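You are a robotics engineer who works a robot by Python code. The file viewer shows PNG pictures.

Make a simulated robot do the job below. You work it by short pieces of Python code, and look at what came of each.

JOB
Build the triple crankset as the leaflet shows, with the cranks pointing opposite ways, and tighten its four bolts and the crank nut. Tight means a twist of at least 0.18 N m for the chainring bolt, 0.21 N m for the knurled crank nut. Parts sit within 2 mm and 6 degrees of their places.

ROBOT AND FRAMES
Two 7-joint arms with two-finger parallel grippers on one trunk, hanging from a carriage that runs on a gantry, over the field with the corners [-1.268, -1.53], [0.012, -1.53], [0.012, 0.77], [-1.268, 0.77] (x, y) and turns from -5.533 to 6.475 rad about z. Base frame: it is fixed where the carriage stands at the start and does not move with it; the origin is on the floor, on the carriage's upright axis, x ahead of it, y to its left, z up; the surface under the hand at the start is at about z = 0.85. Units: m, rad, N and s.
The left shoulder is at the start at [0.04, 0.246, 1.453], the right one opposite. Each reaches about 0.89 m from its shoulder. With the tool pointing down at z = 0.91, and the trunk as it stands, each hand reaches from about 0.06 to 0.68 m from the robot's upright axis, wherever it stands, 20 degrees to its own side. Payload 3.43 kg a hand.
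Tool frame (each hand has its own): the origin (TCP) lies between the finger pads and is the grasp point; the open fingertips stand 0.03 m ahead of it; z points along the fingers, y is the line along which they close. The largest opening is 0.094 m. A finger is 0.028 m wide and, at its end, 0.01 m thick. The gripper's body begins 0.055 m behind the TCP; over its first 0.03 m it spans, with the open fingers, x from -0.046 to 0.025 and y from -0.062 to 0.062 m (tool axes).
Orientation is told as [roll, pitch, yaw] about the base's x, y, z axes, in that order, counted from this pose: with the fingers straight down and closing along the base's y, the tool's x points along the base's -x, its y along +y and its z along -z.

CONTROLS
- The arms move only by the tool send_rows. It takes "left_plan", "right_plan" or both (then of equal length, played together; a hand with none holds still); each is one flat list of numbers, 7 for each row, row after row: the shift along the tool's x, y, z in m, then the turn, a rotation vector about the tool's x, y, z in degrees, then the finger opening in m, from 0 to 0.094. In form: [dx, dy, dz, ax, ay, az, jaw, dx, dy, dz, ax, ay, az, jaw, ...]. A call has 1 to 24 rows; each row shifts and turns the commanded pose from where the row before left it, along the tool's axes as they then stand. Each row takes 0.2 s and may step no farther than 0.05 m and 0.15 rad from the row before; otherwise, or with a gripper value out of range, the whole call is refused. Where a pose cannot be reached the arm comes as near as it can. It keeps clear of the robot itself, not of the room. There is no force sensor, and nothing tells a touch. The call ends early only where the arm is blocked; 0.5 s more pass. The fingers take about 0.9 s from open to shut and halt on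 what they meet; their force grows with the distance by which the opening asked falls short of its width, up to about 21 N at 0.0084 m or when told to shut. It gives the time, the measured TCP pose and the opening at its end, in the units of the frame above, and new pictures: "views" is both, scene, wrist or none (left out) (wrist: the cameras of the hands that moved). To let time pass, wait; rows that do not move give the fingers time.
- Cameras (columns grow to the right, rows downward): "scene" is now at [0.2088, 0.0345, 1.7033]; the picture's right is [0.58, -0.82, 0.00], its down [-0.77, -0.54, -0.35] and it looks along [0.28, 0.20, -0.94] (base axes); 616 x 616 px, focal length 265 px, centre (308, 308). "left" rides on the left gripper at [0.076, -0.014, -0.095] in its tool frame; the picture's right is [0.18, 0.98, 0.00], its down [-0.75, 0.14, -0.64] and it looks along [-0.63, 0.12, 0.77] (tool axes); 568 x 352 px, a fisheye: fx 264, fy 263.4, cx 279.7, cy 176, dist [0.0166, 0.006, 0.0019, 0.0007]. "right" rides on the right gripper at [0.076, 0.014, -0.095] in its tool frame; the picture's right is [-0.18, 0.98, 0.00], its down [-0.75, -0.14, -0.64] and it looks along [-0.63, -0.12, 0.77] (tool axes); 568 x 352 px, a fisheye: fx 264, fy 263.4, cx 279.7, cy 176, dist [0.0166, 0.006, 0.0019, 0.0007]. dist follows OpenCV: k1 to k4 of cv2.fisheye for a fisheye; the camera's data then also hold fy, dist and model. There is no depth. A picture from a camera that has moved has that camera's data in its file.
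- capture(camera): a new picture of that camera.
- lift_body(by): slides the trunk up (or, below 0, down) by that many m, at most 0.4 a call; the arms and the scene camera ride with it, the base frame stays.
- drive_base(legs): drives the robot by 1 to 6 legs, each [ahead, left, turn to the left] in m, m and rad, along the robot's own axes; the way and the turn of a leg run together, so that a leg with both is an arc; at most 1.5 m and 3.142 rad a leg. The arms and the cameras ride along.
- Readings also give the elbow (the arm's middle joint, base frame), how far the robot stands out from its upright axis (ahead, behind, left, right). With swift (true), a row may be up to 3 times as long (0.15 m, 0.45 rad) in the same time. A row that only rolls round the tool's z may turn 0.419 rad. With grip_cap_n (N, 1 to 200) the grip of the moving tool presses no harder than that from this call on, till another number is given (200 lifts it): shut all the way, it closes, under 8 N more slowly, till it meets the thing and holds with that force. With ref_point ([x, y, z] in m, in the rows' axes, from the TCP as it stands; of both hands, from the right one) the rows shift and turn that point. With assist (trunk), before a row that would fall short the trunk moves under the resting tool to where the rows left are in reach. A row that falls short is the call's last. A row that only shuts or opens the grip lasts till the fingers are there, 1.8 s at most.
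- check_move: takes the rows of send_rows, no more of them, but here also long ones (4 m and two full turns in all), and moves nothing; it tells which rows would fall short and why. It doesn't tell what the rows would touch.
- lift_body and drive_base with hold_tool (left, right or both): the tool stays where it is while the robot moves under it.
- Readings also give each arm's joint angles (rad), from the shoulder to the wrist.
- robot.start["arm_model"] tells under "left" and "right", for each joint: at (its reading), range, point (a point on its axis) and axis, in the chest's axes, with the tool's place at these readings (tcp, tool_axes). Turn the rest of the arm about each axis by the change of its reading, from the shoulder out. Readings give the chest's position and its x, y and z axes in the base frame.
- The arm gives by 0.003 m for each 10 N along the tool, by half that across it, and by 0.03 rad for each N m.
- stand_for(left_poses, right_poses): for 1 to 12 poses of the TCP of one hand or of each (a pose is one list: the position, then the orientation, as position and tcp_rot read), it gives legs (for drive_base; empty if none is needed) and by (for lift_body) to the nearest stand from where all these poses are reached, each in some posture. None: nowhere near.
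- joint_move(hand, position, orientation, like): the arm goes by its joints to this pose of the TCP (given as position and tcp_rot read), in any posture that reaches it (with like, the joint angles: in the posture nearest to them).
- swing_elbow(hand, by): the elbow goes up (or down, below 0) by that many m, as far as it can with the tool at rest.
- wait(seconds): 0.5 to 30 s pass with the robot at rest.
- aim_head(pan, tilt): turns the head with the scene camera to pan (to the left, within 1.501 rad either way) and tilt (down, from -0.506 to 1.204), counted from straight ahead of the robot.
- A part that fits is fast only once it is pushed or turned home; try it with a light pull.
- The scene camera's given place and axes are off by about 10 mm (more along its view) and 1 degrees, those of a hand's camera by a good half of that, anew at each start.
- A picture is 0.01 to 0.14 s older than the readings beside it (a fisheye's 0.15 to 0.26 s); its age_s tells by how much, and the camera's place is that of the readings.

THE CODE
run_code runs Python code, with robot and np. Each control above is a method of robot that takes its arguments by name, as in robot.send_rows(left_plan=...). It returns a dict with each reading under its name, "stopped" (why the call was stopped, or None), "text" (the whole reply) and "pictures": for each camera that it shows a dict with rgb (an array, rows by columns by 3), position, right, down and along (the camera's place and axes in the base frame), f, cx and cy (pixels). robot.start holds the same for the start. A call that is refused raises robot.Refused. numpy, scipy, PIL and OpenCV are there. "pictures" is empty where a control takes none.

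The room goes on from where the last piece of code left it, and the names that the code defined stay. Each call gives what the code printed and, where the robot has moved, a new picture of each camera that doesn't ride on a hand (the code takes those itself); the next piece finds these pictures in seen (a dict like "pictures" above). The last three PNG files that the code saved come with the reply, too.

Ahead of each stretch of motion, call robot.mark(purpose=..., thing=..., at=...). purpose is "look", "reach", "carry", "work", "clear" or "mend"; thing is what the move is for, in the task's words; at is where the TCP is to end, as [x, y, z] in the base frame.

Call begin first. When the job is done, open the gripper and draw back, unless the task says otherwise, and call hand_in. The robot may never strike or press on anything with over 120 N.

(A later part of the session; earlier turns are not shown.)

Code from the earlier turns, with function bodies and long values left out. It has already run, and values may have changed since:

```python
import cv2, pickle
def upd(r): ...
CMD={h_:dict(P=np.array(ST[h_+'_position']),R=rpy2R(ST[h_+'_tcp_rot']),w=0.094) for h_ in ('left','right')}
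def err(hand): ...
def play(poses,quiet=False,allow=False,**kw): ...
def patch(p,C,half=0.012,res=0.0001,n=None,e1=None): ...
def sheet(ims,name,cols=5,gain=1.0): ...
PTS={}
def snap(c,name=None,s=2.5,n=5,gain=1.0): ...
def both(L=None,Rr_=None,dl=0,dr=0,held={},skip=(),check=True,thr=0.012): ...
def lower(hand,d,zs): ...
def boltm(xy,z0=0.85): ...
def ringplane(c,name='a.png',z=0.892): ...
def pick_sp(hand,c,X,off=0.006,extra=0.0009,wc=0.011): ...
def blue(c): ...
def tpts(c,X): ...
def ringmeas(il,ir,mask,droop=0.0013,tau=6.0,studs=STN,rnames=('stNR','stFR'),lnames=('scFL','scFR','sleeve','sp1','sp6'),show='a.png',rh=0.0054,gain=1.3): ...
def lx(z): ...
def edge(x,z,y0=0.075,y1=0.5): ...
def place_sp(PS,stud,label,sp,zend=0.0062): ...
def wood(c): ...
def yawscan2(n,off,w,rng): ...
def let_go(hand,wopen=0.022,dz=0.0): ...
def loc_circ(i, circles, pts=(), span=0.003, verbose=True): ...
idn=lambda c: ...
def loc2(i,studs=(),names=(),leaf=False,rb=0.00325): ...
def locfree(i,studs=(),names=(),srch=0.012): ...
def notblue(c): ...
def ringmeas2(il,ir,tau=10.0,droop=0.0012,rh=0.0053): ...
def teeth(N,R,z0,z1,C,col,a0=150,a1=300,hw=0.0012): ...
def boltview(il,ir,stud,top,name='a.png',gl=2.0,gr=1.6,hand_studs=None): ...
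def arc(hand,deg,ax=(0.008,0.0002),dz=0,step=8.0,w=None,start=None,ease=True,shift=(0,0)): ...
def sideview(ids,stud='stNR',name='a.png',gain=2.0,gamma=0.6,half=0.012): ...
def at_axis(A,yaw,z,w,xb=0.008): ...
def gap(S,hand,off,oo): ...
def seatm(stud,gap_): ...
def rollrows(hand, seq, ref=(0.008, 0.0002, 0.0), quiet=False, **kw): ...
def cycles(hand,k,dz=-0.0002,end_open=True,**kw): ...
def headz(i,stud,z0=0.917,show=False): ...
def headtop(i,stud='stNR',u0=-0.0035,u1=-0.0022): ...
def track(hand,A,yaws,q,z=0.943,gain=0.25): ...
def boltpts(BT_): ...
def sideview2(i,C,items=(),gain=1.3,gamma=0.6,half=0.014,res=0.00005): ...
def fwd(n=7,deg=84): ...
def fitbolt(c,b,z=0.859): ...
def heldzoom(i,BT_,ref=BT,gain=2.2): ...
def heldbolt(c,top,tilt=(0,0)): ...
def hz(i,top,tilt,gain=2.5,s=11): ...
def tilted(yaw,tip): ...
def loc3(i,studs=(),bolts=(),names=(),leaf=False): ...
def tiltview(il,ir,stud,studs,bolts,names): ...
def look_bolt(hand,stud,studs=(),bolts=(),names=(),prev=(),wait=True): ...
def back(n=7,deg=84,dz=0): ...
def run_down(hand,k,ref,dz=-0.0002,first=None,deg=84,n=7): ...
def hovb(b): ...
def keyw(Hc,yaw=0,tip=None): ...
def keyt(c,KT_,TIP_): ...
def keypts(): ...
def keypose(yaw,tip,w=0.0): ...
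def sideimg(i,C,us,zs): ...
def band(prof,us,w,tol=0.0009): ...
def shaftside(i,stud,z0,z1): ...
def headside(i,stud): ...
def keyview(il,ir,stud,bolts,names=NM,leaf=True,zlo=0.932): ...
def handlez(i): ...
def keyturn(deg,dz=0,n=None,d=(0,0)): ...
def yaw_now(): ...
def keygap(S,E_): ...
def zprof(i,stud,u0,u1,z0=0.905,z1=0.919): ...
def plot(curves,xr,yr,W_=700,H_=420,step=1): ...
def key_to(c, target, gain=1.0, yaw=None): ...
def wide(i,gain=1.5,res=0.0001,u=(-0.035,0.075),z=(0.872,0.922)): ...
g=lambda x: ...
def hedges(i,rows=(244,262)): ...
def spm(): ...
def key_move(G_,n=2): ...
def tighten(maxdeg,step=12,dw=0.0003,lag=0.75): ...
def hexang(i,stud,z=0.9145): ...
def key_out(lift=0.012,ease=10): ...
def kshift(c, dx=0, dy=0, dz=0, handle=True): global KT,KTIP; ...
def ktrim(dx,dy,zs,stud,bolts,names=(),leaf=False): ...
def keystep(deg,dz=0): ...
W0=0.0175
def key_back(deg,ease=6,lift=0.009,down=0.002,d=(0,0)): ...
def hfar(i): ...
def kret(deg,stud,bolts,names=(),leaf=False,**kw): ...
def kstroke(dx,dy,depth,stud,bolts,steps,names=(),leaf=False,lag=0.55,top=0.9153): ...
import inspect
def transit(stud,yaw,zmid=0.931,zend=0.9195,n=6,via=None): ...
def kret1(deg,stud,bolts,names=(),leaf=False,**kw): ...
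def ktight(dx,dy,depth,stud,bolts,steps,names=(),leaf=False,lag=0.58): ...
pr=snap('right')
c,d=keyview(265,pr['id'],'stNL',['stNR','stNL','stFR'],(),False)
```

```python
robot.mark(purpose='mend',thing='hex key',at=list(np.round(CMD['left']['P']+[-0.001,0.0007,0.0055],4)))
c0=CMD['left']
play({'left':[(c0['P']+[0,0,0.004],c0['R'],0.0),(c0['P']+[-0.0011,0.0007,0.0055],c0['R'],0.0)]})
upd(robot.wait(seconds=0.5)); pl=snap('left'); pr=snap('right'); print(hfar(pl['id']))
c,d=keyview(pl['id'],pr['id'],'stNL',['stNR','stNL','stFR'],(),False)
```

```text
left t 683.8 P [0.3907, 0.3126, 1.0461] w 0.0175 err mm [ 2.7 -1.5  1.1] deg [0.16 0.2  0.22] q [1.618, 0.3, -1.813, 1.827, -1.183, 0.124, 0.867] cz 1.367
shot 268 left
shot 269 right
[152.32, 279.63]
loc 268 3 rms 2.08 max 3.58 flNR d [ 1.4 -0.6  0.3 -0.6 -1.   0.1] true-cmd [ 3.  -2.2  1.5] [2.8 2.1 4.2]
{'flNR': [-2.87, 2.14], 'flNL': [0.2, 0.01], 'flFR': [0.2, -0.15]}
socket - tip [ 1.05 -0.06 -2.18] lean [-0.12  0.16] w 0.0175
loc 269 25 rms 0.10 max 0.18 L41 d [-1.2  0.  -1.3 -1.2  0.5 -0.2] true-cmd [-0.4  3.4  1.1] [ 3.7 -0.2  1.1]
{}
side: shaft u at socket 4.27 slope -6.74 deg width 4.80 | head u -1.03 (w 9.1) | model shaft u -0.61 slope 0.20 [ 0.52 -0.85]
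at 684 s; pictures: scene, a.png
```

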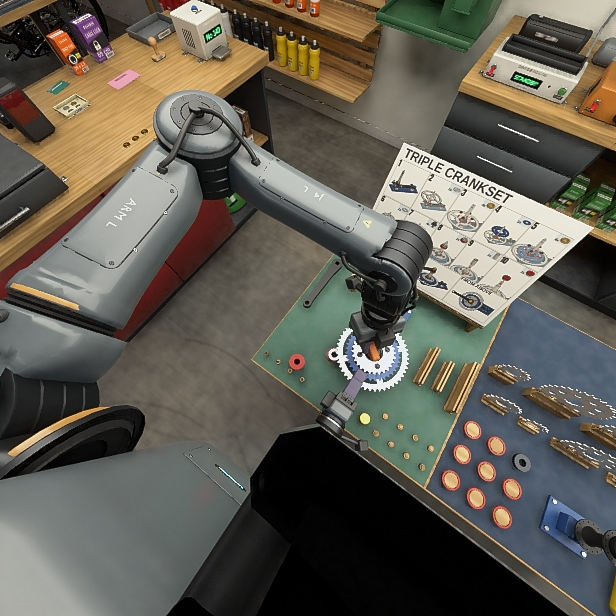

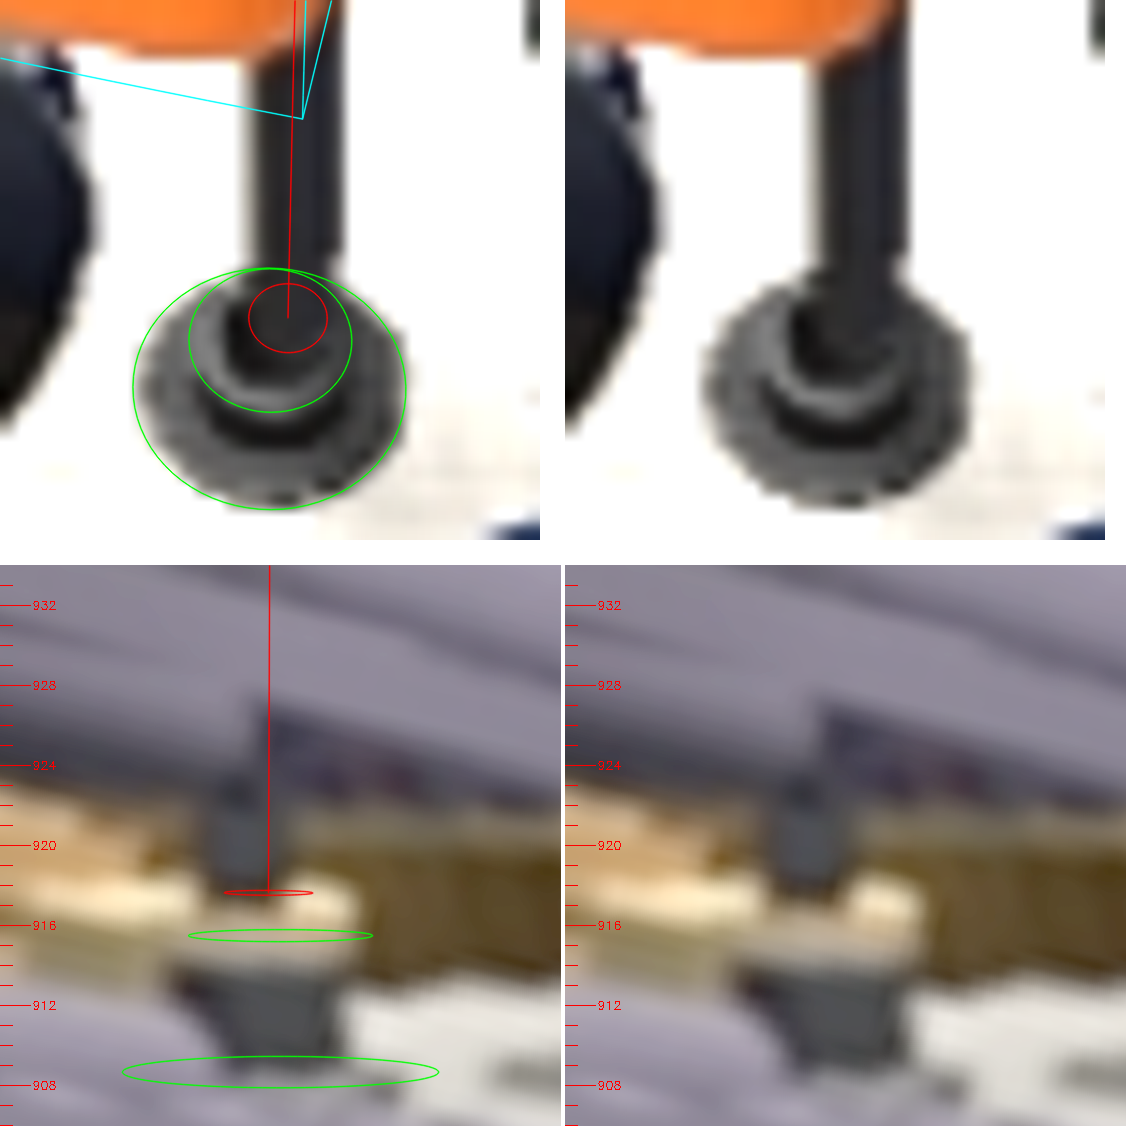

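```python
robot.mark(purpose='work',thing='chainring bolt',at=list(np.round(CMD['left']['P']+[0.0003,0,-0.0065],4)))
c,d=ktrim(0.3,-0.1,[-1.2,-2.4],'stNL',['stNL','stFR'],(),False)
```

```text
left t 685.0 P [0.3914, 0.3138, 1.0451] w 0.0175 err mm [ 3.1 -0.2  2.5] deg [0.16 0.2  0.22] q [1.613, 0.298, -1.817, 1.824, -1.182, 0.12, 0.864] cz 1.3671
shot 270 left
shot 271 right
loc 270 2 rms 0.14 max 0.16 flNL d [ 0.3 -0.6 -0.1 -0.4 -0.2 -0.3] true-cmd [ 3.1 -1.8  1.7] [3.  2.  4.5]
{'flNL': [0.16, 0.01], 'flFR': [-0.11, 0.03]}
socket - tip [ 0.6  -0.3  -0.05] lean [-0.12  0.17] w 0.0175
loc 271 25 rms 0.10 max 0.17 L41 d [-1.2  0.  -1.3 -1.3  0.5 -0.1] true-cmd [-0.4  3.4  1.1] [ 3.7 -0.2  1.1]
{}
side: shaft u at socket 3.77 slope -5.87 deg width 4.82 | head u -1.05 (w 9.1) | model shaft u -0.57 slope 0.21 [ 0.52 -0.85]
at 686 s; pictures: scene, a.png
```

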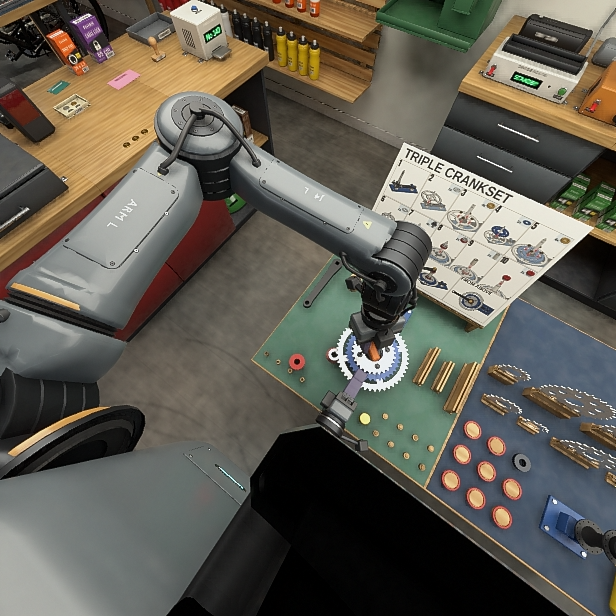

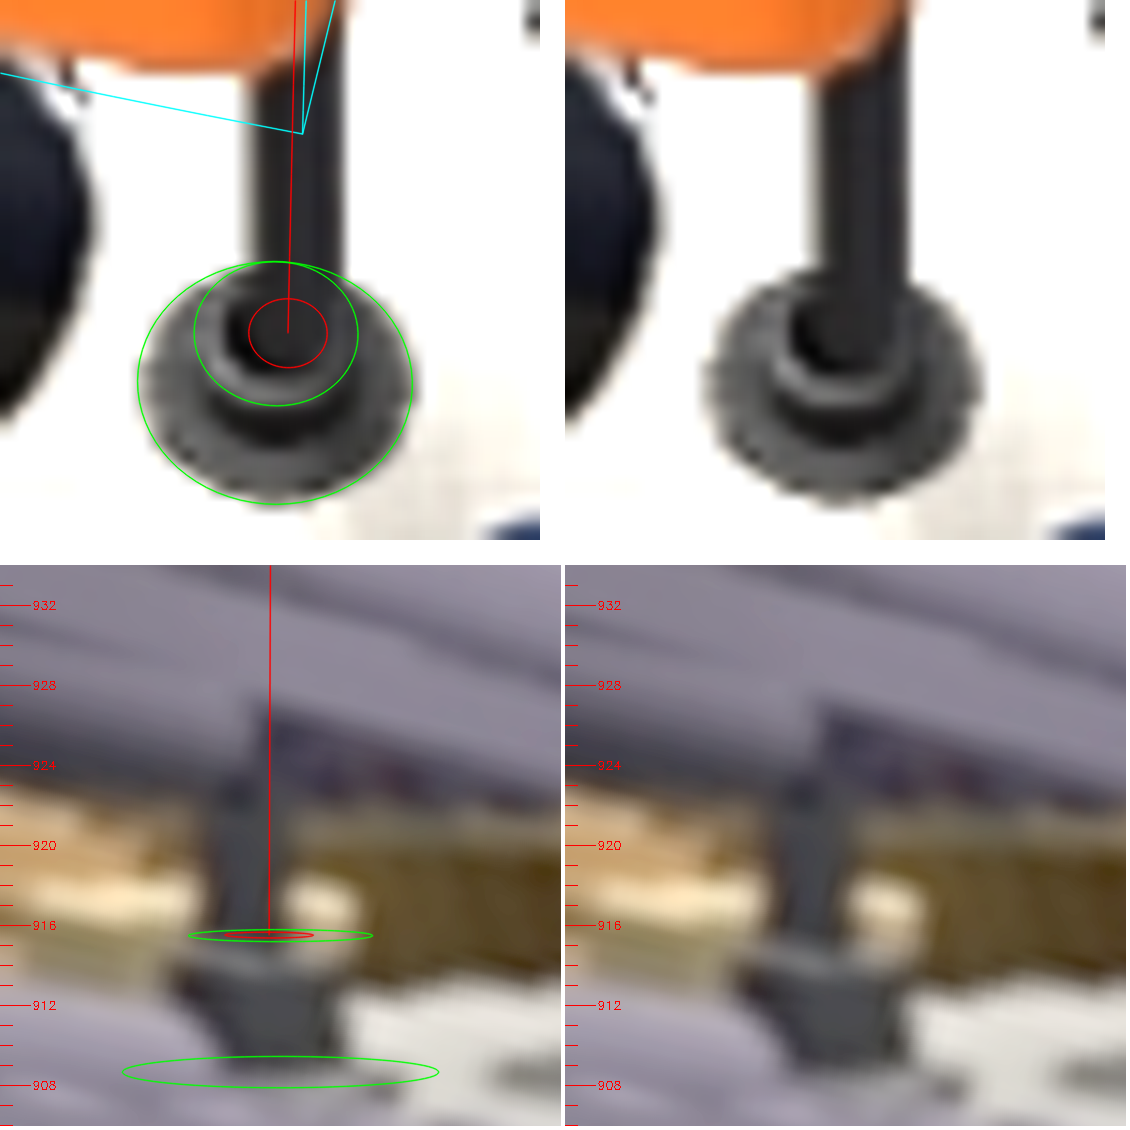

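```python
def kin(dx,dy,depth,stud,bolts,names=(),leaf=False):
    play({'left':lower('left',(dx/1000,dy/1000),[-0.0002,-0.5*depth/1000,-depth/1000])},quiet=True)
    upd(robot.wait(seconds=0.5)); pl=snap('left'); c,d=keyview(pl['id'],None,stud,bolts,names,leaf); return c,d
def kturns(steps,lag=0.58,dz=-0.0008):
    tot=0; L=[]
    for k,s in enumerate(steps):
        w_,ye,e=keystep(s,dz if k==0 else 0); tot+=s; L.append((tot,ye))
        est=np.mean([y+0.005*(tot-t) for t,y in L[-4:]]); print('   est %.2f'%est)
        if w_>W0+0.0004 or (est>lag and len(L)>=2) or ye>0.85 or np.linalg.norm(e[:2])>5: break
c,d=kin(0.6,-0.45,4.2,'stNL',['stNL','stFR'])
if d[2]>0.0026 and np.linalg.norm(d[:2])<0.0011: kturns((22,13,12,12,12),lag=0.6)
```

```text
shot 272 left
loc 272 2 rms 0.05 max 0.06 flNL d [ 0.5 -0.6  0.2 -0.5 -0.4  0.1] true-cmd [ 3.3 -1.9  2.2] [3.8 1.5 4.5]
{'flNL': [0.04, 0.04], 'flFR': [0.03, -0.0]}
socket - tip [-0.26  0.07  3.69] lean [-0.09  0.22] w 0.0175
yaw -150 t 687.9 w 17.5 err [ 2.5 -0.8  3.2] [ 0.26 -0.05  1.09] J2,5,7 [0.23, -1.178, 0.499]
   est 1.09
at 688 s; pictures: scene, a.png
```

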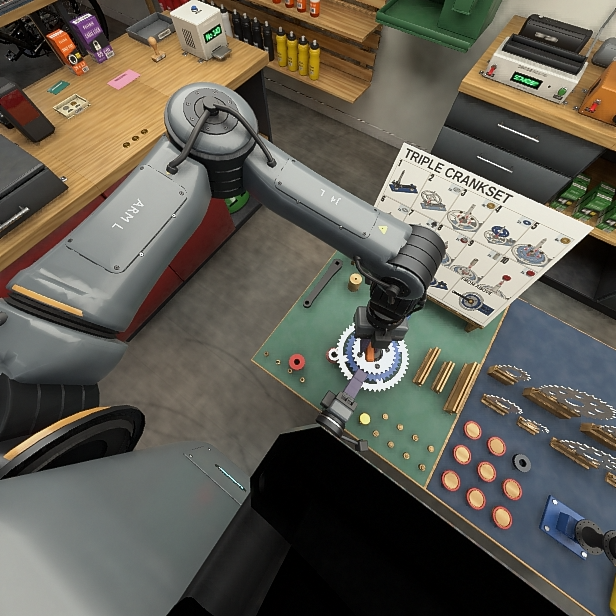

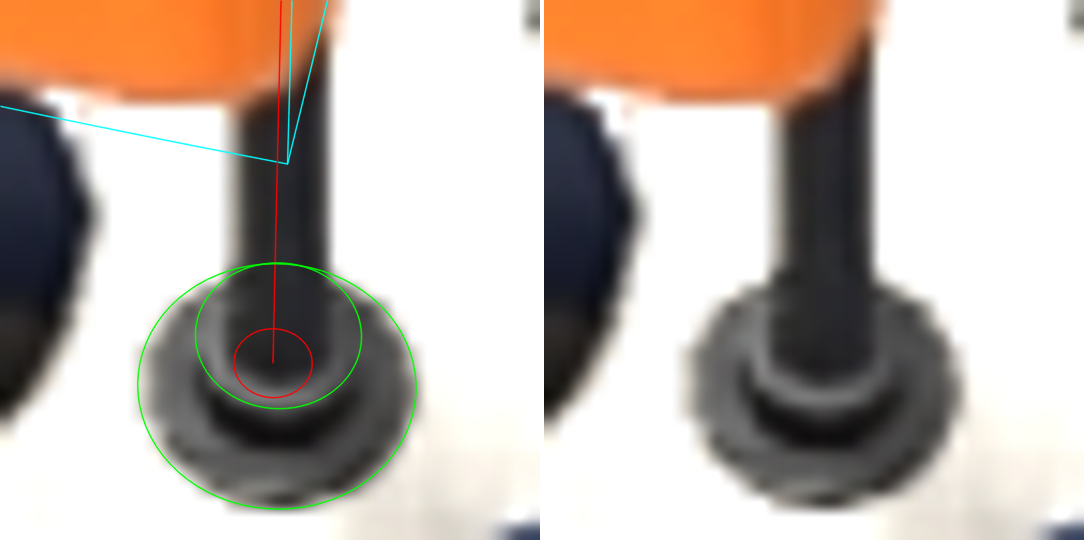

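```python
for s in (13,13,12):
    w_,ye,e=keystep(s)
    if w_>W0+0.0002 or ye>0.65: break
```

```text
yaw -163 t 688.6 w 17.5 err [ 2.7 -0.9  3.1] [0.19 0.05 0.62] J2,5,7 [0.185, -1.187, 0.271]
yaw -176 t 689.4 w 17.5 err [ 3.4 -0.9  2.3] [-0.    0.45  0.71] J2,5,7 [0.141, -1.194, 0.049]
at 689 s; pictures: scene
```

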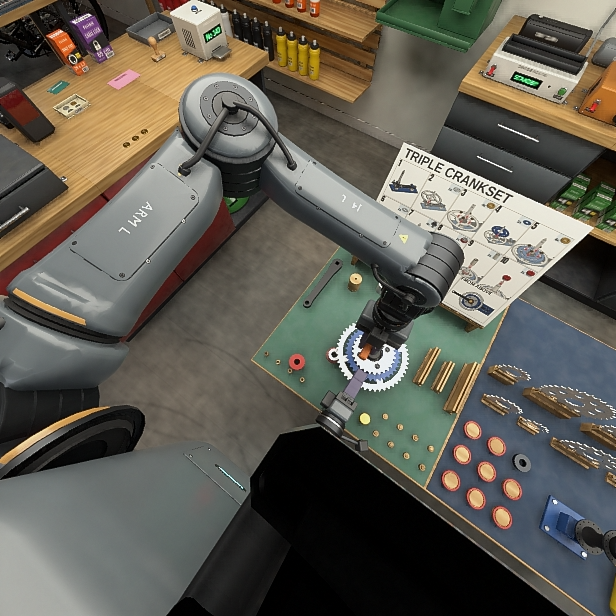

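```python
EL=np.array([0.0022,-0.0008,0.0])
S=transit('stFL',-163,zmid=0.928,zend=0.9195,via=(0,0.004))
g=np.array(keygap(S,EL)); print(g)
PS=both(S,None,held={'left':keypts()},skip=('stNL','bNL','ring3:held'))
if g.min()>3:
    robot.mark(purpose='carry',thing='hex key',at=list(np.round(S[-1][0],4)))
    play(PS); upd(robot.wait(seconds=0.5)); pl=snap('left'); pr=snap('right'); print(hfar(pl['id']))
    c,d=keyview(pl['id'],pr['id'],'stFL',['stFL','stNL'],(),False)
```

```text
[ 9.7  8.9  9.4 11.6 13.2 10.3 10.6 10.8  9.4  5.2]
left 10 rows; near: {'ring2': (0.0088, 'held', 2), 'bFL': (0.0035, 'held', 10), 'thread': (0.0065, 'held', 10), 'stFL': (0.0115, 'held', 10)}
every row is in reach
left t 691.8 P [0.4452, 0.3101, 1.0473] w 0.0175 err mm [ 1.5 -2.1 -1. ] deg [ 0.05 -0.05  0.03] q [1.709, 0.133, -1.957, 1.52, -1.187, 0.363, 0.119] cz 1.3695
shot 273 left
shot 274 right
[152.35, 279.81]
loc 273 2 rms 0.25 max 0.25 flFL d [ 0.4 -0.1  0.1 -0.1 -0.1  0.3] true-cmd [ 1.5 -1.7 -1. ] [-0.6 -1.5  2.2]
{'flNL': [0.1, 0.23], 'flFL': [-0.05, -0.25]}
socket - tip [ 0.49  1.02 -2.96] lean [ 0.09 -0.03] w 0.0175
loc 274 24 rms 0.10 max 0.17 L41 d [-1.2  0.  -1.3 -1.2  0.5 -0.1] true-cmd [-0.4  3.4  1.1] [ 3.8 -0.2  1.1]
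{}
side: shaft u at socket -0.64 slope -0.05 deg width 4.80 | head u -0.78 (w 9.2) | model shaft u 0.72 slope -0.07 [ 0.42 -0.91]
at 692 s; pictures: scene, a.png
```

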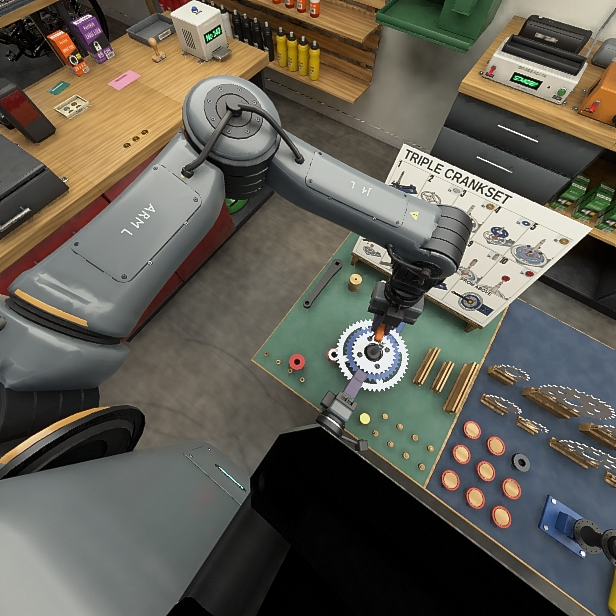

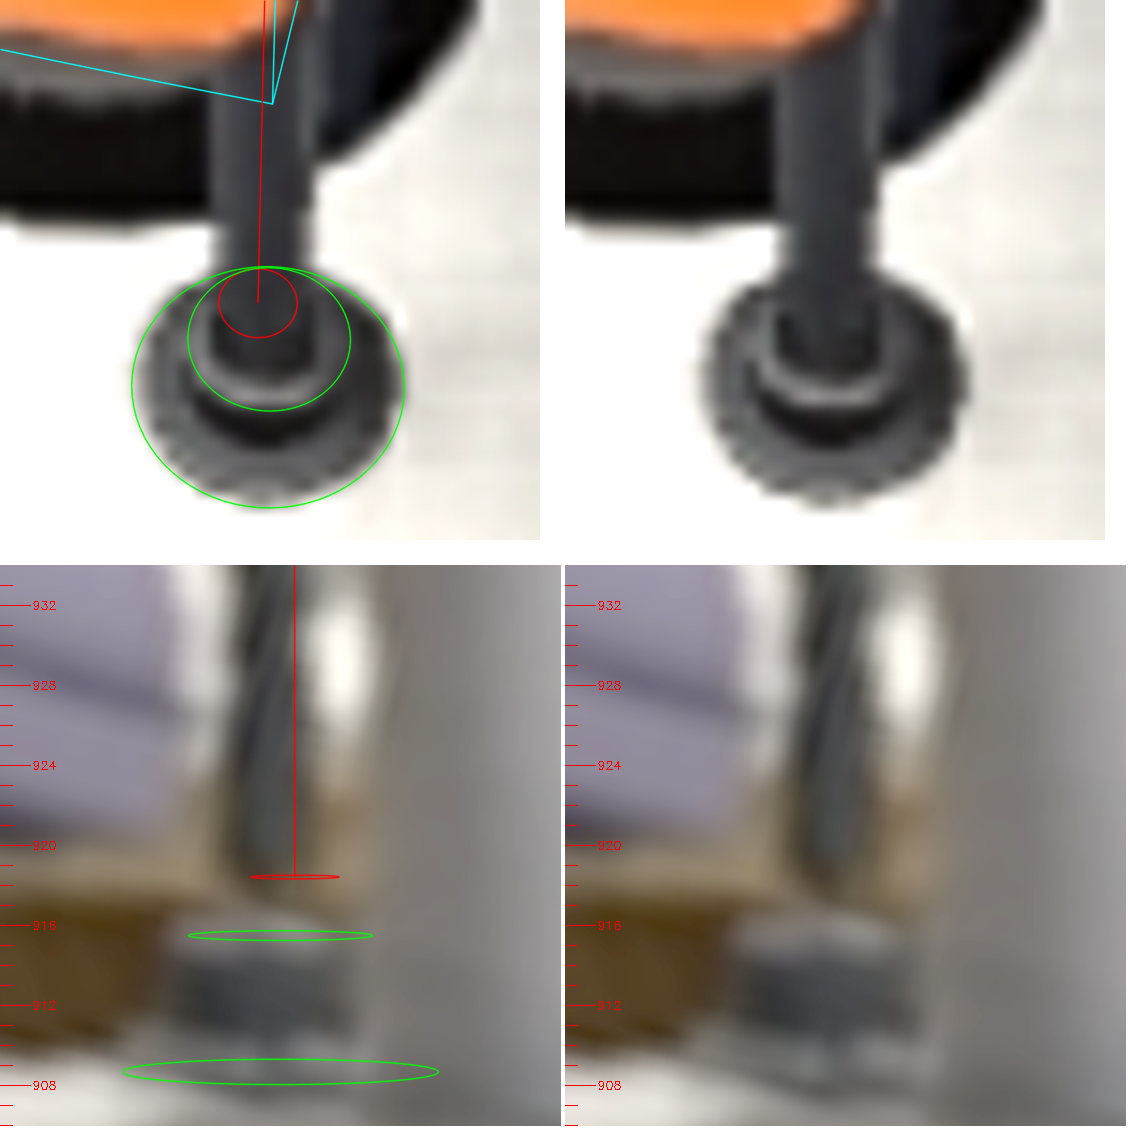

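```python
robot.mark(purpose='work',thing='chainring bolt',at=list(np.round(CMD['left']['P']+[0,0,-0.008],4)))
c,d=ktrim(0.1,0.1,[-1.5,-2.8],'stFL',['stFL','stNL'],(),False)
```

```text
left t 693.1 P [0.4478, 0.3118, 1.0453] w 0.0175 err mm [ 4.  -0.5 -0.2] deg [ 0.05 -0.05  0.03] q [1.705, 0.131, -1.96, 1.511, -1.185, 0.363, 0.113] cz 1.3694
shot 275 left
shot 276 right
loc 275 2 rms 0.22 max 0.30 flNL d [-0.5 -0.6  0.6 -0.5  0.7  0.4] true-cmd [ 3.6 -1.2  0.6] [0.1 0.2 1.8]
{'flNL': [0.11, 0.28], 'flFL': [-0.03, -0.07]}
socket - tip [-1.49  0.31 -1.81] lean [-0.01  0.  ] w 0.0175
loc 276 24 rms 0.10 max 0.17 L41 d [-1.2  0.  -1.3 -1.3  0.5 -0.1] true-cmd [-0.4  3.4  1. ] [ 3.7 -0.2  1.1]
{}
side: shaft u at socket -0.26 slope -0.32 deg width 4.80 | head u -0.78 (w 8.8) | model shaft u 0.91 slope 0.01 [ 0.42 -0.91]
at 694 s; pictures: scene, a.png
```

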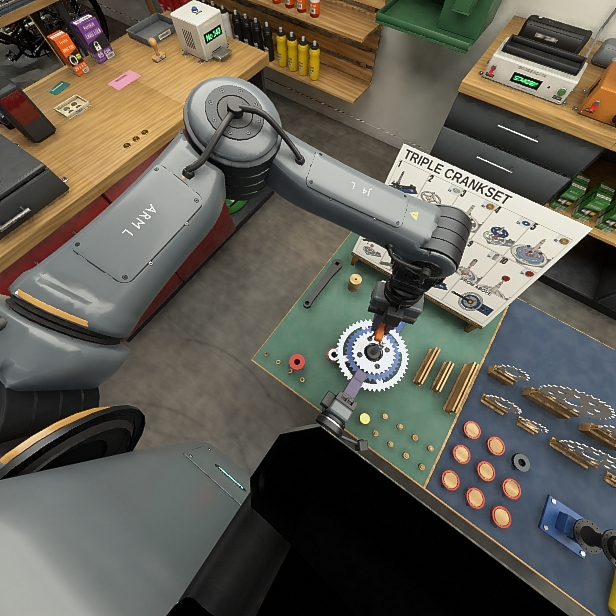

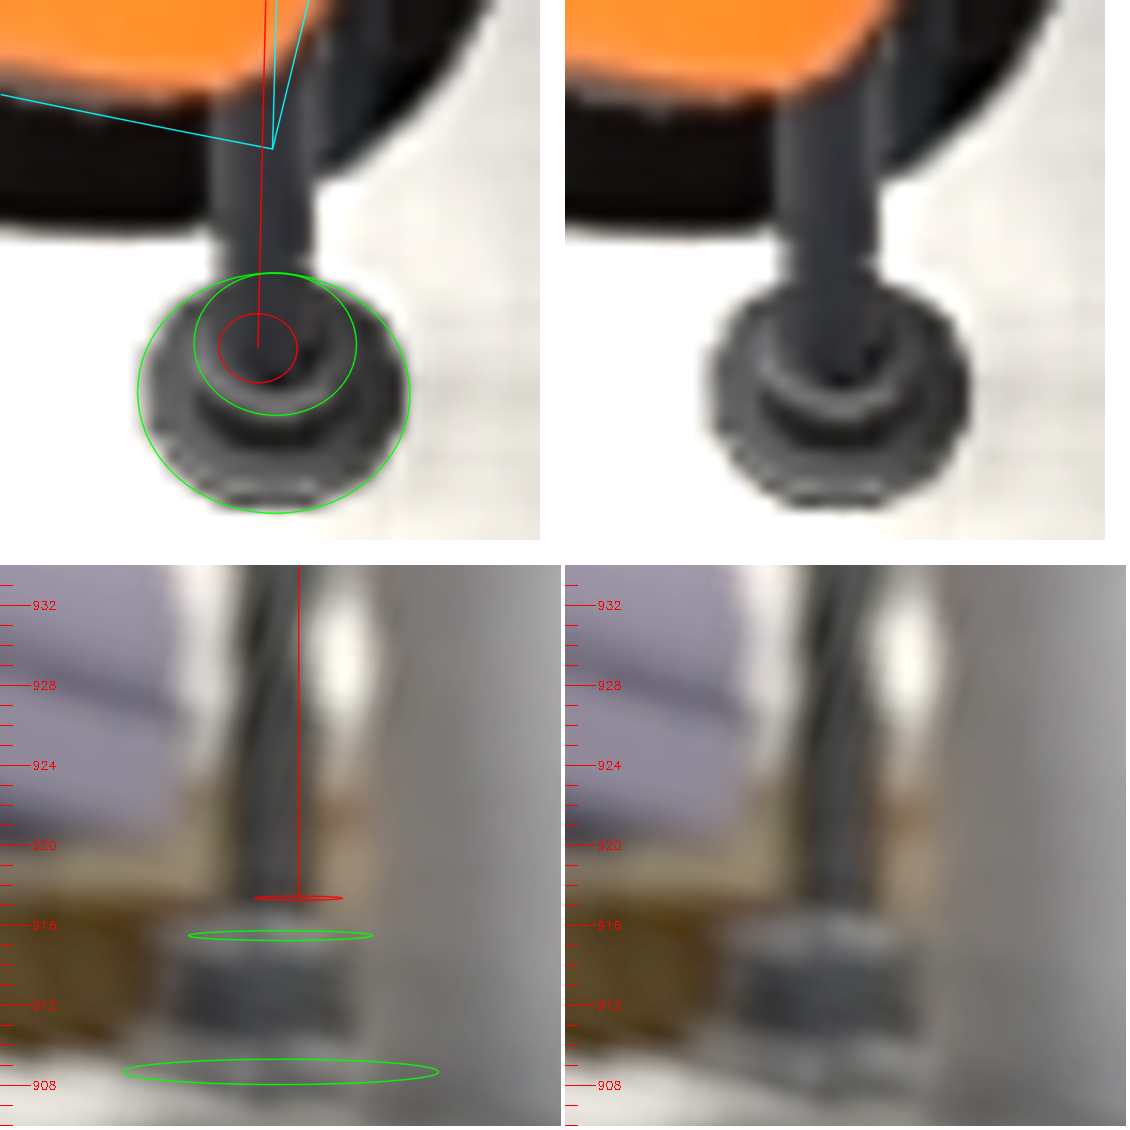

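```python
c,d=ktrim(-0.9,0.0,[-0.7],'stFL',['stFL','stNL'],(),False)
```

```text
left t 694.0 P [0.4458, 0.3121, 1.0452] w 0.0175 err mm [ 2.9 -0.2  0.4] deg [0.03 0.   0.03] q [1.703, 0.129, -1.962, 1.51, -1.183, 0.363, 0.112] cz 1.3695
shot 277 left
shot 278 right
loc 277 2 rms 0.13 max 0.16 flNL d [ 0.4 -0.4 -0.2 -0.3 -0.3  0.4] true-cmd [ 3.9 -1.3 -0.4] [ 0.7 -0.2  1.8]
{'flNL': [0.16, 0.03], 'flFL': [-0.07, -0.05]}
socket - tip [-0.9   0.36 -0.11] lean [0.01 0.04] w 0.0175
loc 278 24 rms 0.10 max 0.17 L41 d [-1.2  0.  -1.3 -1.3  0.4 -0.1] true-cmd [-0.4  3.4  1. ] [ 3.7 -0.2  1.2]
{}
side: shaft u at socket -0.60 slope -0.06 deg width 4.80 | head u -0.75 (w 9.1) | model shaft u 0.70 slope 0.03 [ 0.42 -0.91]
at 695 s; pictures: scene, a.png
```

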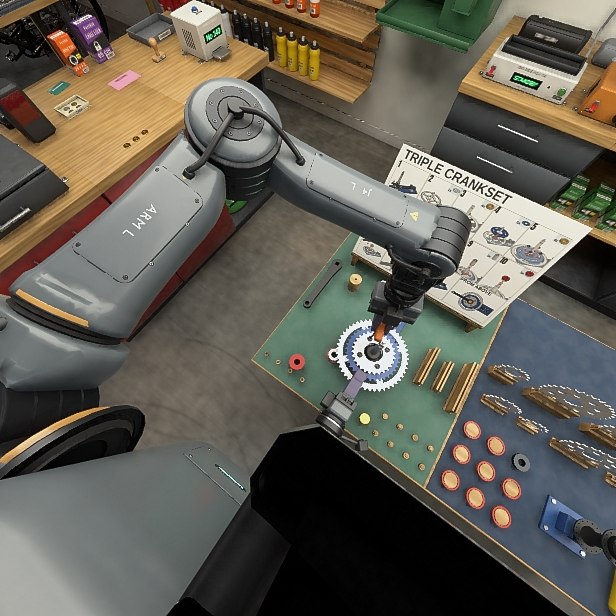

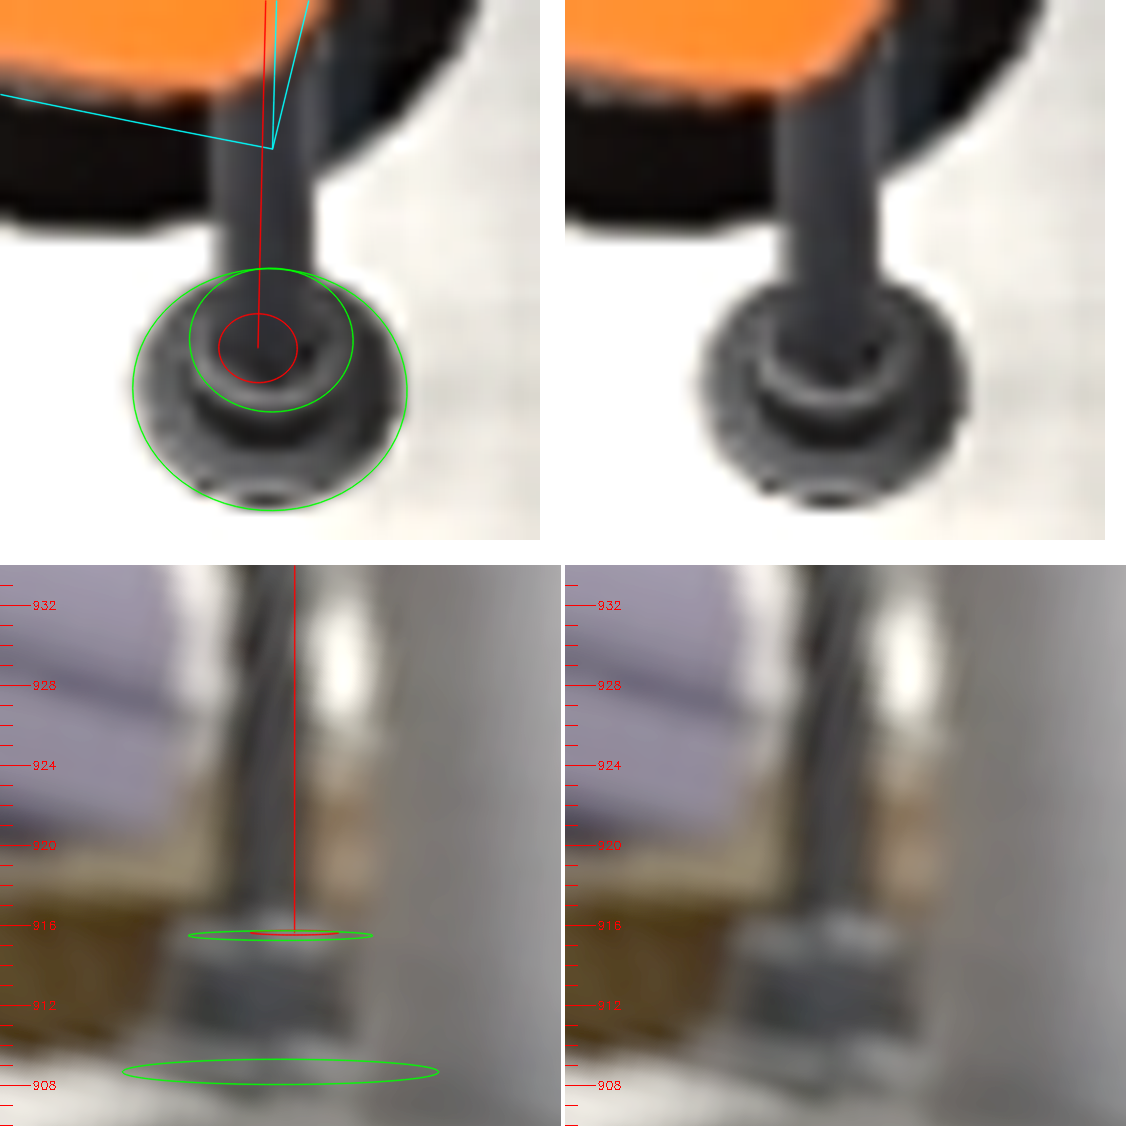

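```python
c,d=kin(-0.45,0.0,4.2,'stFL',['stFL','stNL']); print(err('left'))
if d[2]>0.0022 and np.linalg.norm(d[:2])<0.0011: kturns((63,62))
```

```text
shot 279 left
loc 279 2 rms 0.20 max 0.24 flNL d [ 0.3 -0.3  0.  -0.2 -0.1  0.4] true-cmd [ 4.  -1.1  3.6] [0.3 0.2 2.1]
{'flNL': [0.17, 0.17], 'flFL': [-0.08, -0.14]}
socket - tip [-0.53  0.17  0.12] lean [-0.01  0.02] w 0.0175
(array([ 3.1529, -0.013 ,  4.1842]), array([0.033 , 0.0003, 0.0294]))
at 696 s; pictures: scene, a.png
```

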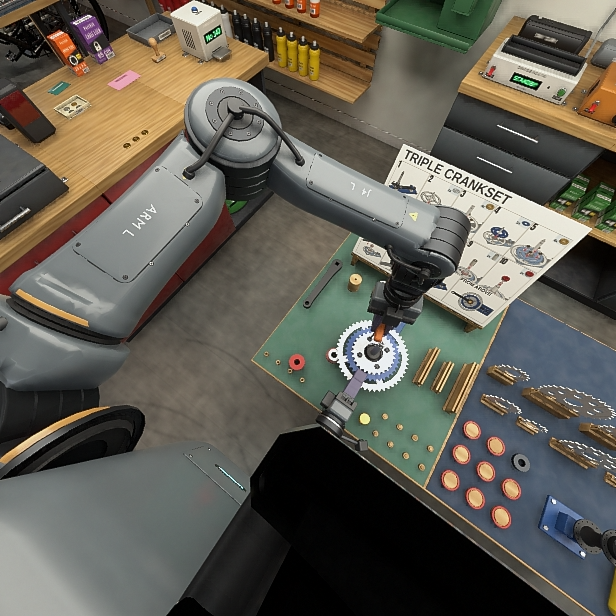

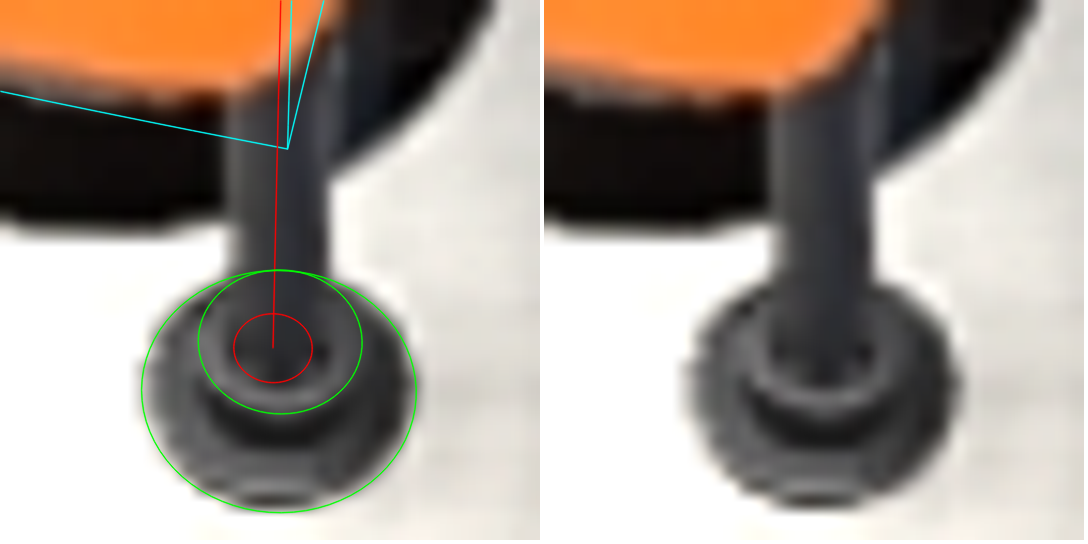

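```python
play({'left':keyturn(8,0,n=1,d=(-0.0004,0))},quiet=True); print(err('left'))
for s in (17,17,17):
    w_,ye,e=keystep(s)
    if e[2]<2.0: break
upd(robot.wait(seconds=0.5)); pl=snap('left'); pr=snap('right'); print(hfar(pl['id'])); c,d=keyview(pl['id'],pr['id'],'stFL',['stFL','stNL','stFR','stNR'],(),False)
```

```text
(array([ 3.7973, -0.1588,  4.1842]), array([0.0055, 0.1655, 0.1799]))
yaw -188 t 697.3 w 17.5 err [ 4.2 -1.1  3.4] [0.26 0.01 0.28] J2,5,7 [0.033, -1.187, -0.291]
yaw -205 t 698.1 w 17.5 err [ 4.  -1.5  4.2] [ 0.23 -0.12  0.26] J2,5,7 [-0.031, -1.176, -0.553]
yaw -222 t 698.8 w 17.5 err [ 3.6 -0.9  3.7] [-0.05 -0.43  0.13] J2,5,7 [-0.073, -1.145, -0.798]
shot 280 left
shot 281 right
[152.05, 279.78]
loc 280 3 rms 0.22 max 0.31 flFL d [ 0.5 -0.1 -0.1 -0.3 -0.2 -0.1] true-cmd [ 3.3 -1.1  4.1] [-2.6 -5.2  3.2]
{'flNR': [0.15, 0.1], 'flFL': [-0.05, -0.31], 'flFR': [-0.11, 0.08]}
socket - tip [-0.13  0.55 -0.4 ] lean [ 0.3  -0.15] w 0.0175
loc 281 24 rms 0.10 max 0.19 L41 d [-1.1  0.2 -0.7 -1.1 -0.3  0.1] true-cmd [0.1 3.3 1. ] [ 3.9 -1.2  1.3]
{}
side: shaft u at socket -0.94 slope -0.02 deg width 4.80 | head u -0.50 (w 8.4) | model shaft u 0.56 slope -0.26 [ 0.42 -0.91]
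at 699 s; pictures: scene, a.png
```

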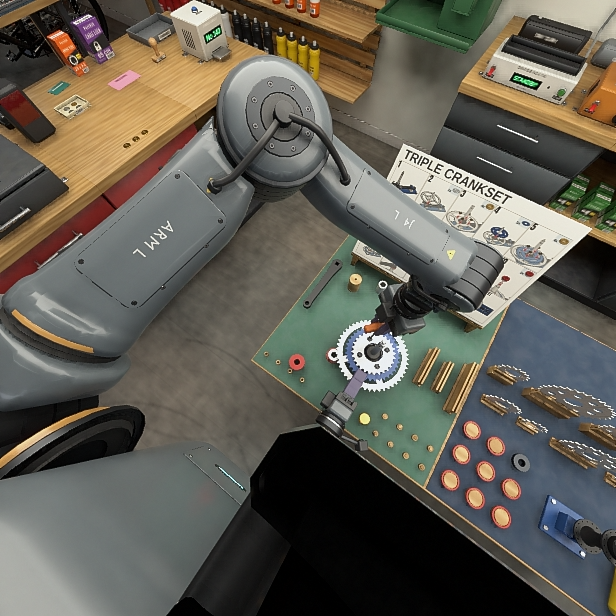

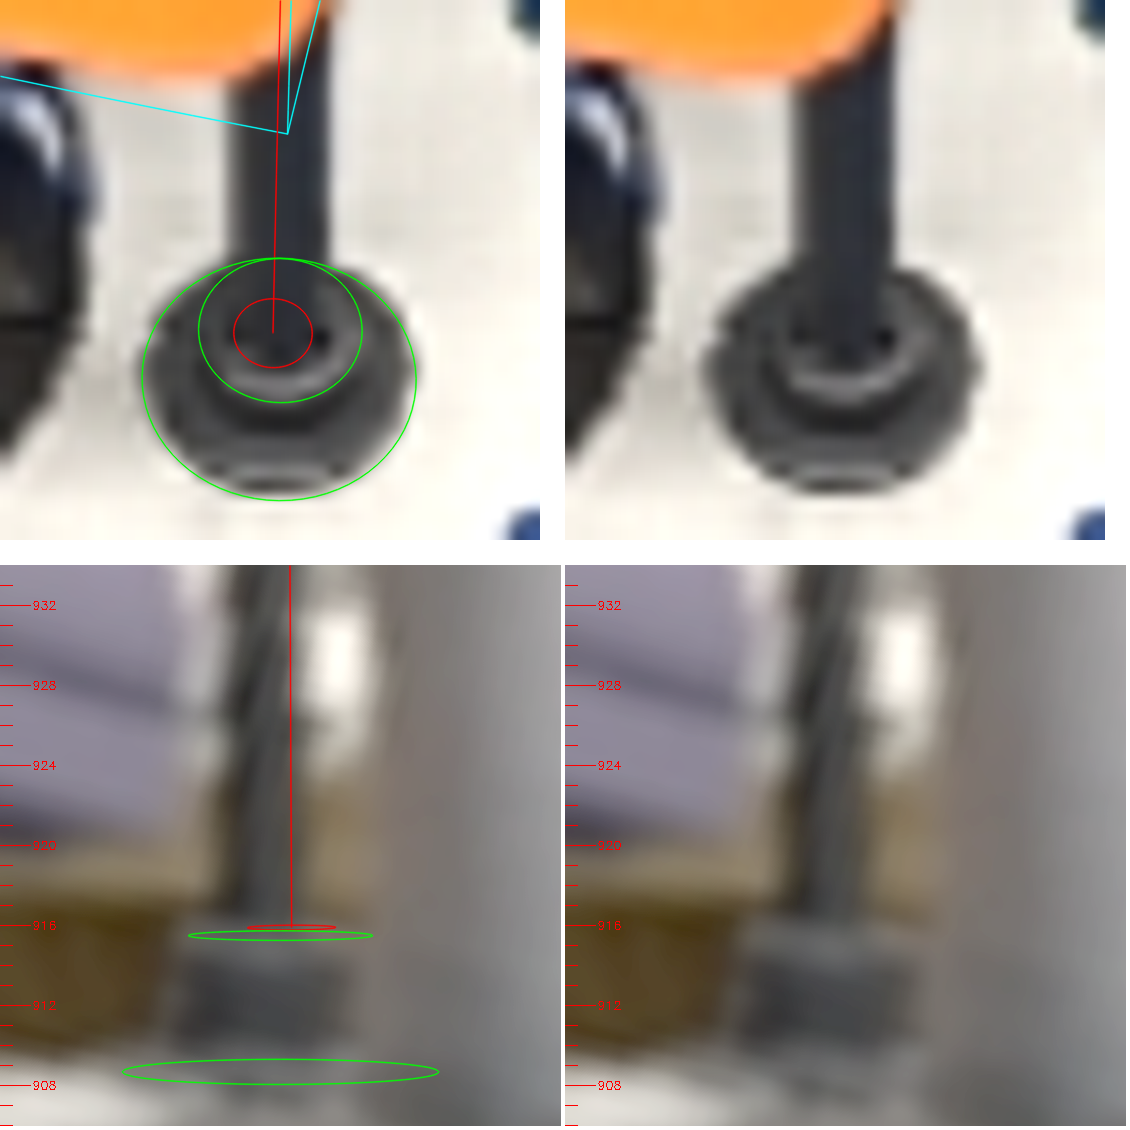

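```python
for s in (25,41):
    w_,ye,e=keystep(s)
upd(robot.wait(seconds=0.5)); pl=snap('left'); print(hfar(pl['id'])); c,d=keyview(pl['id'],None,'stFL',['stFL','stNL','stFR','stNR'],(),False)
```

```text
yaw -247 t 700.3 w 17.5 err [ 3.2 -0.3  3.6] [ 0.18 -0.02  0.13] J2,5,7 [-0.134, -1.115, -1.164]
yaw -288 t 701.6 w 17.5 err [ 5.3 -1.5  3.6] [0.5  0.1  0.23] J2,5,7 [-0.14, -1.107, -1.777]
shot 282 left
[150.37, 279.14]
loc 282 4 rms 0.52 max 0.91 flNR d [-0.3 -0.5 -0.2 -0.5  0.3 -1.4] true-cmd [ 4.1 -2.5  3.6] [8.5 3.9 2.1]
{'flNR': [0.9, 0.13], 'flNL': [-0.35, 0.01], 'flFL': [-0.28, -0.07], 'flFR': [0.2, -0.06]}
socket - tip [0.27 0.51 0.05] lean [-0.23  0.49] w 0.0175
at 702 s; pictures: scene, a.png
```

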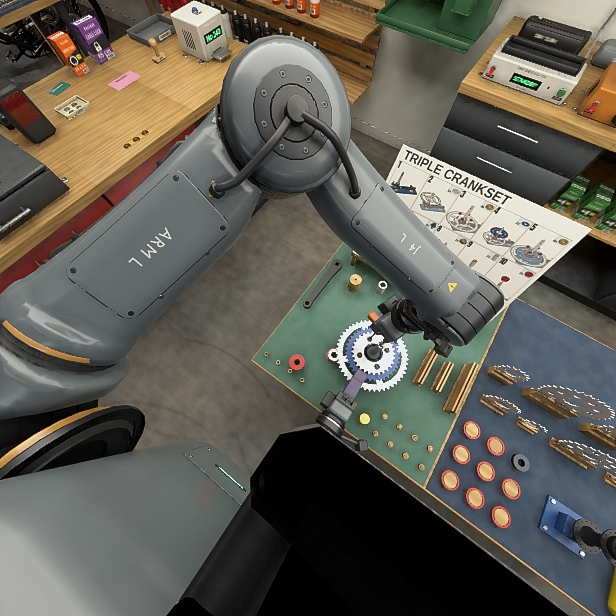

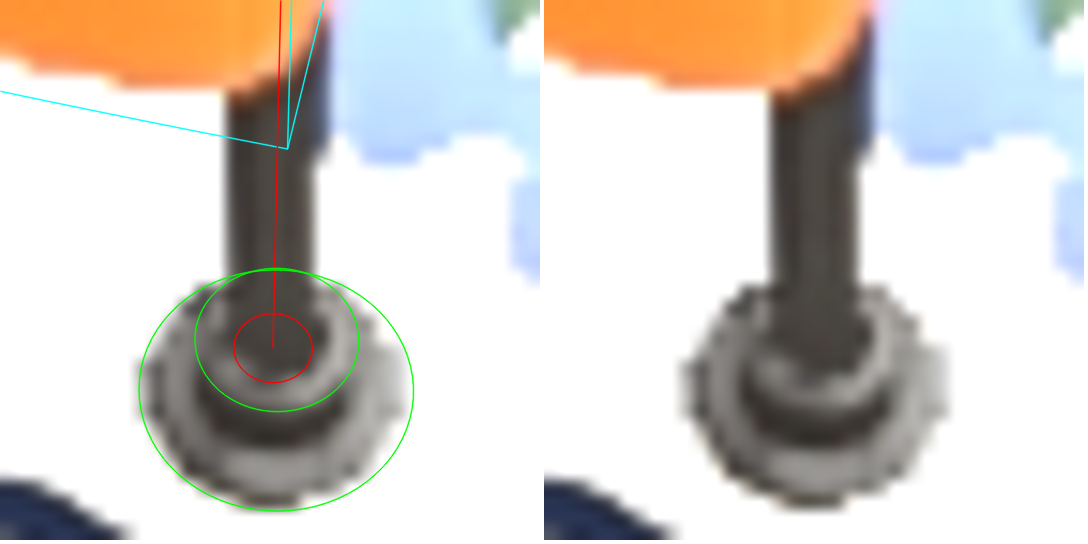

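```python
robot.mark(purpose='mend',thing='hex key',at=list(np.round(CMD['left']['P']+[0,0,0.015],4)))
play({'left':lower('left',(0,0),[0.005,0.011,0.015])}); upd(robot.wait(seconds=0.5))
ids=[snap('left')['id'] for k in range(1)]
c,d=keyview(ids[0],None,'stFL',['stFL','stNL','stFR'],(),False)
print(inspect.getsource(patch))
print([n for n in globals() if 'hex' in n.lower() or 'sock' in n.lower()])
```

```text
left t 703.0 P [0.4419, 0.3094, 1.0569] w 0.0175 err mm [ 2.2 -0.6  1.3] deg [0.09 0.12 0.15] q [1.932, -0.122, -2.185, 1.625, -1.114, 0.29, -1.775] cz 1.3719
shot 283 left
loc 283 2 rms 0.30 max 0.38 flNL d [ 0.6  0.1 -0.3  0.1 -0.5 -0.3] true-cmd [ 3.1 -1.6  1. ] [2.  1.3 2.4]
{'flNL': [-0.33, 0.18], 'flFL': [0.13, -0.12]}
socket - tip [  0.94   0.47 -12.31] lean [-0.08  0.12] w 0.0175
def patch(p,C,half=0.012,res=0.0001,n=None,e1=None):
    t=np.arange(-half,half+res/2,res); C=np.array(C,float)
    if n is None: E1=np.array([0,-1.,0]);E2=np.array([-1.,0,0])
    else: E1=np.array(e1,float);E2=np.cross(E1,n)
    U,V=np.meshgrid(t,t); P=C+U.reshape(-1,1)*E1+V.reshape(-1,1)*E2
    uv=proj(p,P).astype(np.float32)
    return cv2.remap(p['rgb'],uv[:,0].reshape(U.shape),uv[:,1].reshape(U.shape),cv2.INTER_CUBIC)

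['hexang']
at 704 s; pictures: scene, a.png
```

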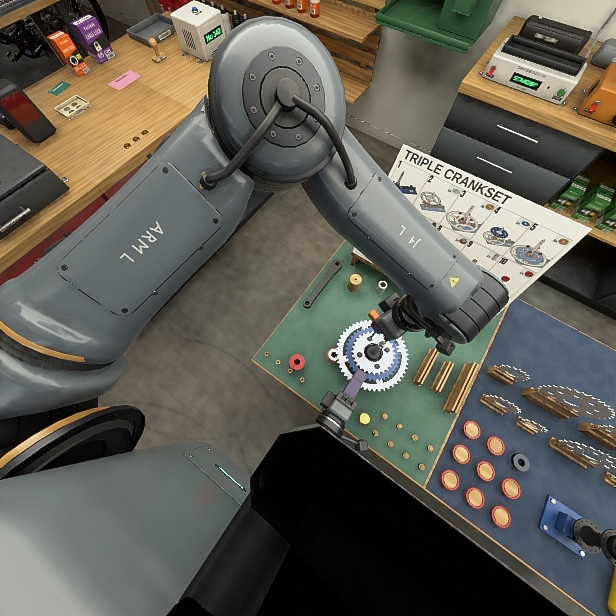

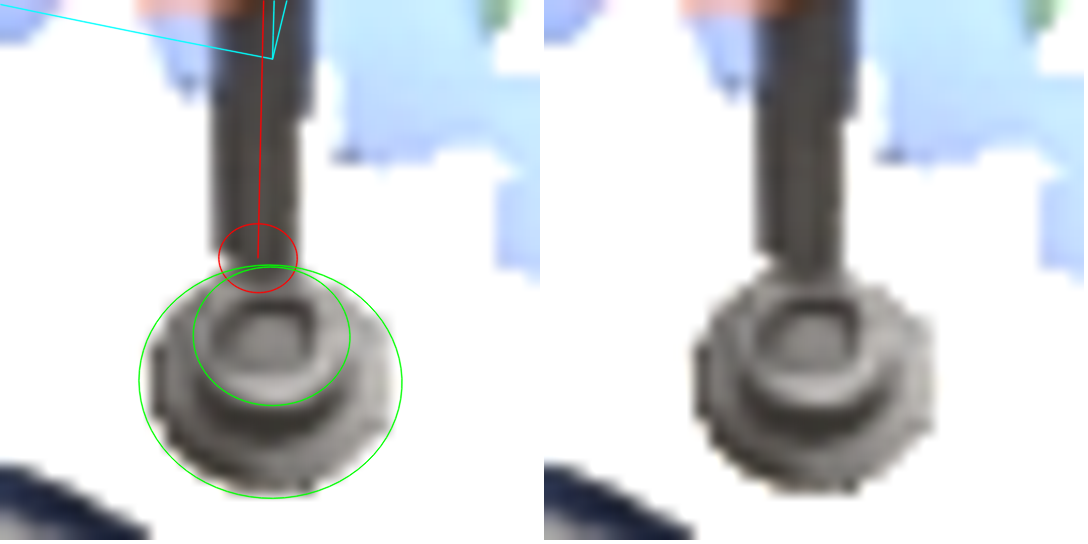

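```python
ids=[283]+[snap('left')['id'] for k in range(3)]
ims=[]
for i in ids:
    c=loc3(i,[],['stFL','stNL'],(),False); ims.append(patch(c,np.r_[PTS['stFL'][:2],0.9155],0.008,0.00003).astype(float))
m=np.mean(ims,0); m=(255*np.clip(m/150,0,1)).astype(np.uint8)
out=[m.copy()]
def hexdraw(im,a,r=0.0033,res=0.00003,half=0.008,o=(0,0)):
    im=im.copy(); t=np.radians(a+60*np.arange(7)); X=np.c_[r*np.cos(t)+o[0],r*np.sin(t)+o[1]]; q=np.c_[(half-X[:,1])/res,(half-X[:,0])/res]
    cv2.polylines(im,[np.round(q).astype(np.int32)],False,(0,255,0),1,cv2.LINE_AA); cv2.putText(im,str(a),(10,20),0,0.7,(255,0,0),2); return im
for a in (-288,-273,-258,-243): out.append(hexdraw(m,a))
sheet(out,'a.png',3)
```

```text
shot 284 left
shot 285 left
shot 286 left
loc 283 2 rms 0.30 max 0.38 flNL d [ 0.6  0.1 -0.3  0.1 -0.5 -0.3] true-cmd [ 3.1 -1.6  1. ] [2.  1.3 2.4]
{'flNL': [-0.33, 0.18], 'flFL': [0.13, -0.12]}
loc 284 2 rms 0.30 max 0.38 flNL d [ 0.6  0.1 -0.3  0.1 -0.5 -0.3] true-cmd [ 3.1 -1.6  1. ] [2.  1.3 2.4]
{'flNL': [-0.34, 0.18], 'flFL': [0.13, -0.12]}
loc 285 2 rms 0.30 max 0.39 flNL d [ 0.6  0.1 -0.3  0.1 -0.5 -0.3] true-cmd [ 3.1 -1.6  1. ] [2.  1.3 2.4]
{'flNL': [-0.34, 0.18], 'flFL': [0.13, -0.12]}
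loc 286 2 rms 0.30 max 0.38 flNL d [ 0.6  0.1 -0.3  0.1 -0.5 -0.3] true-cmd [ 3.1 -1.6  1. ] [2.  1.3 2.4]
{'flNL': [-0.34, 0.18], 'flFL': [0.13, -0.12]}
at 704 s; pictures: a.png
```

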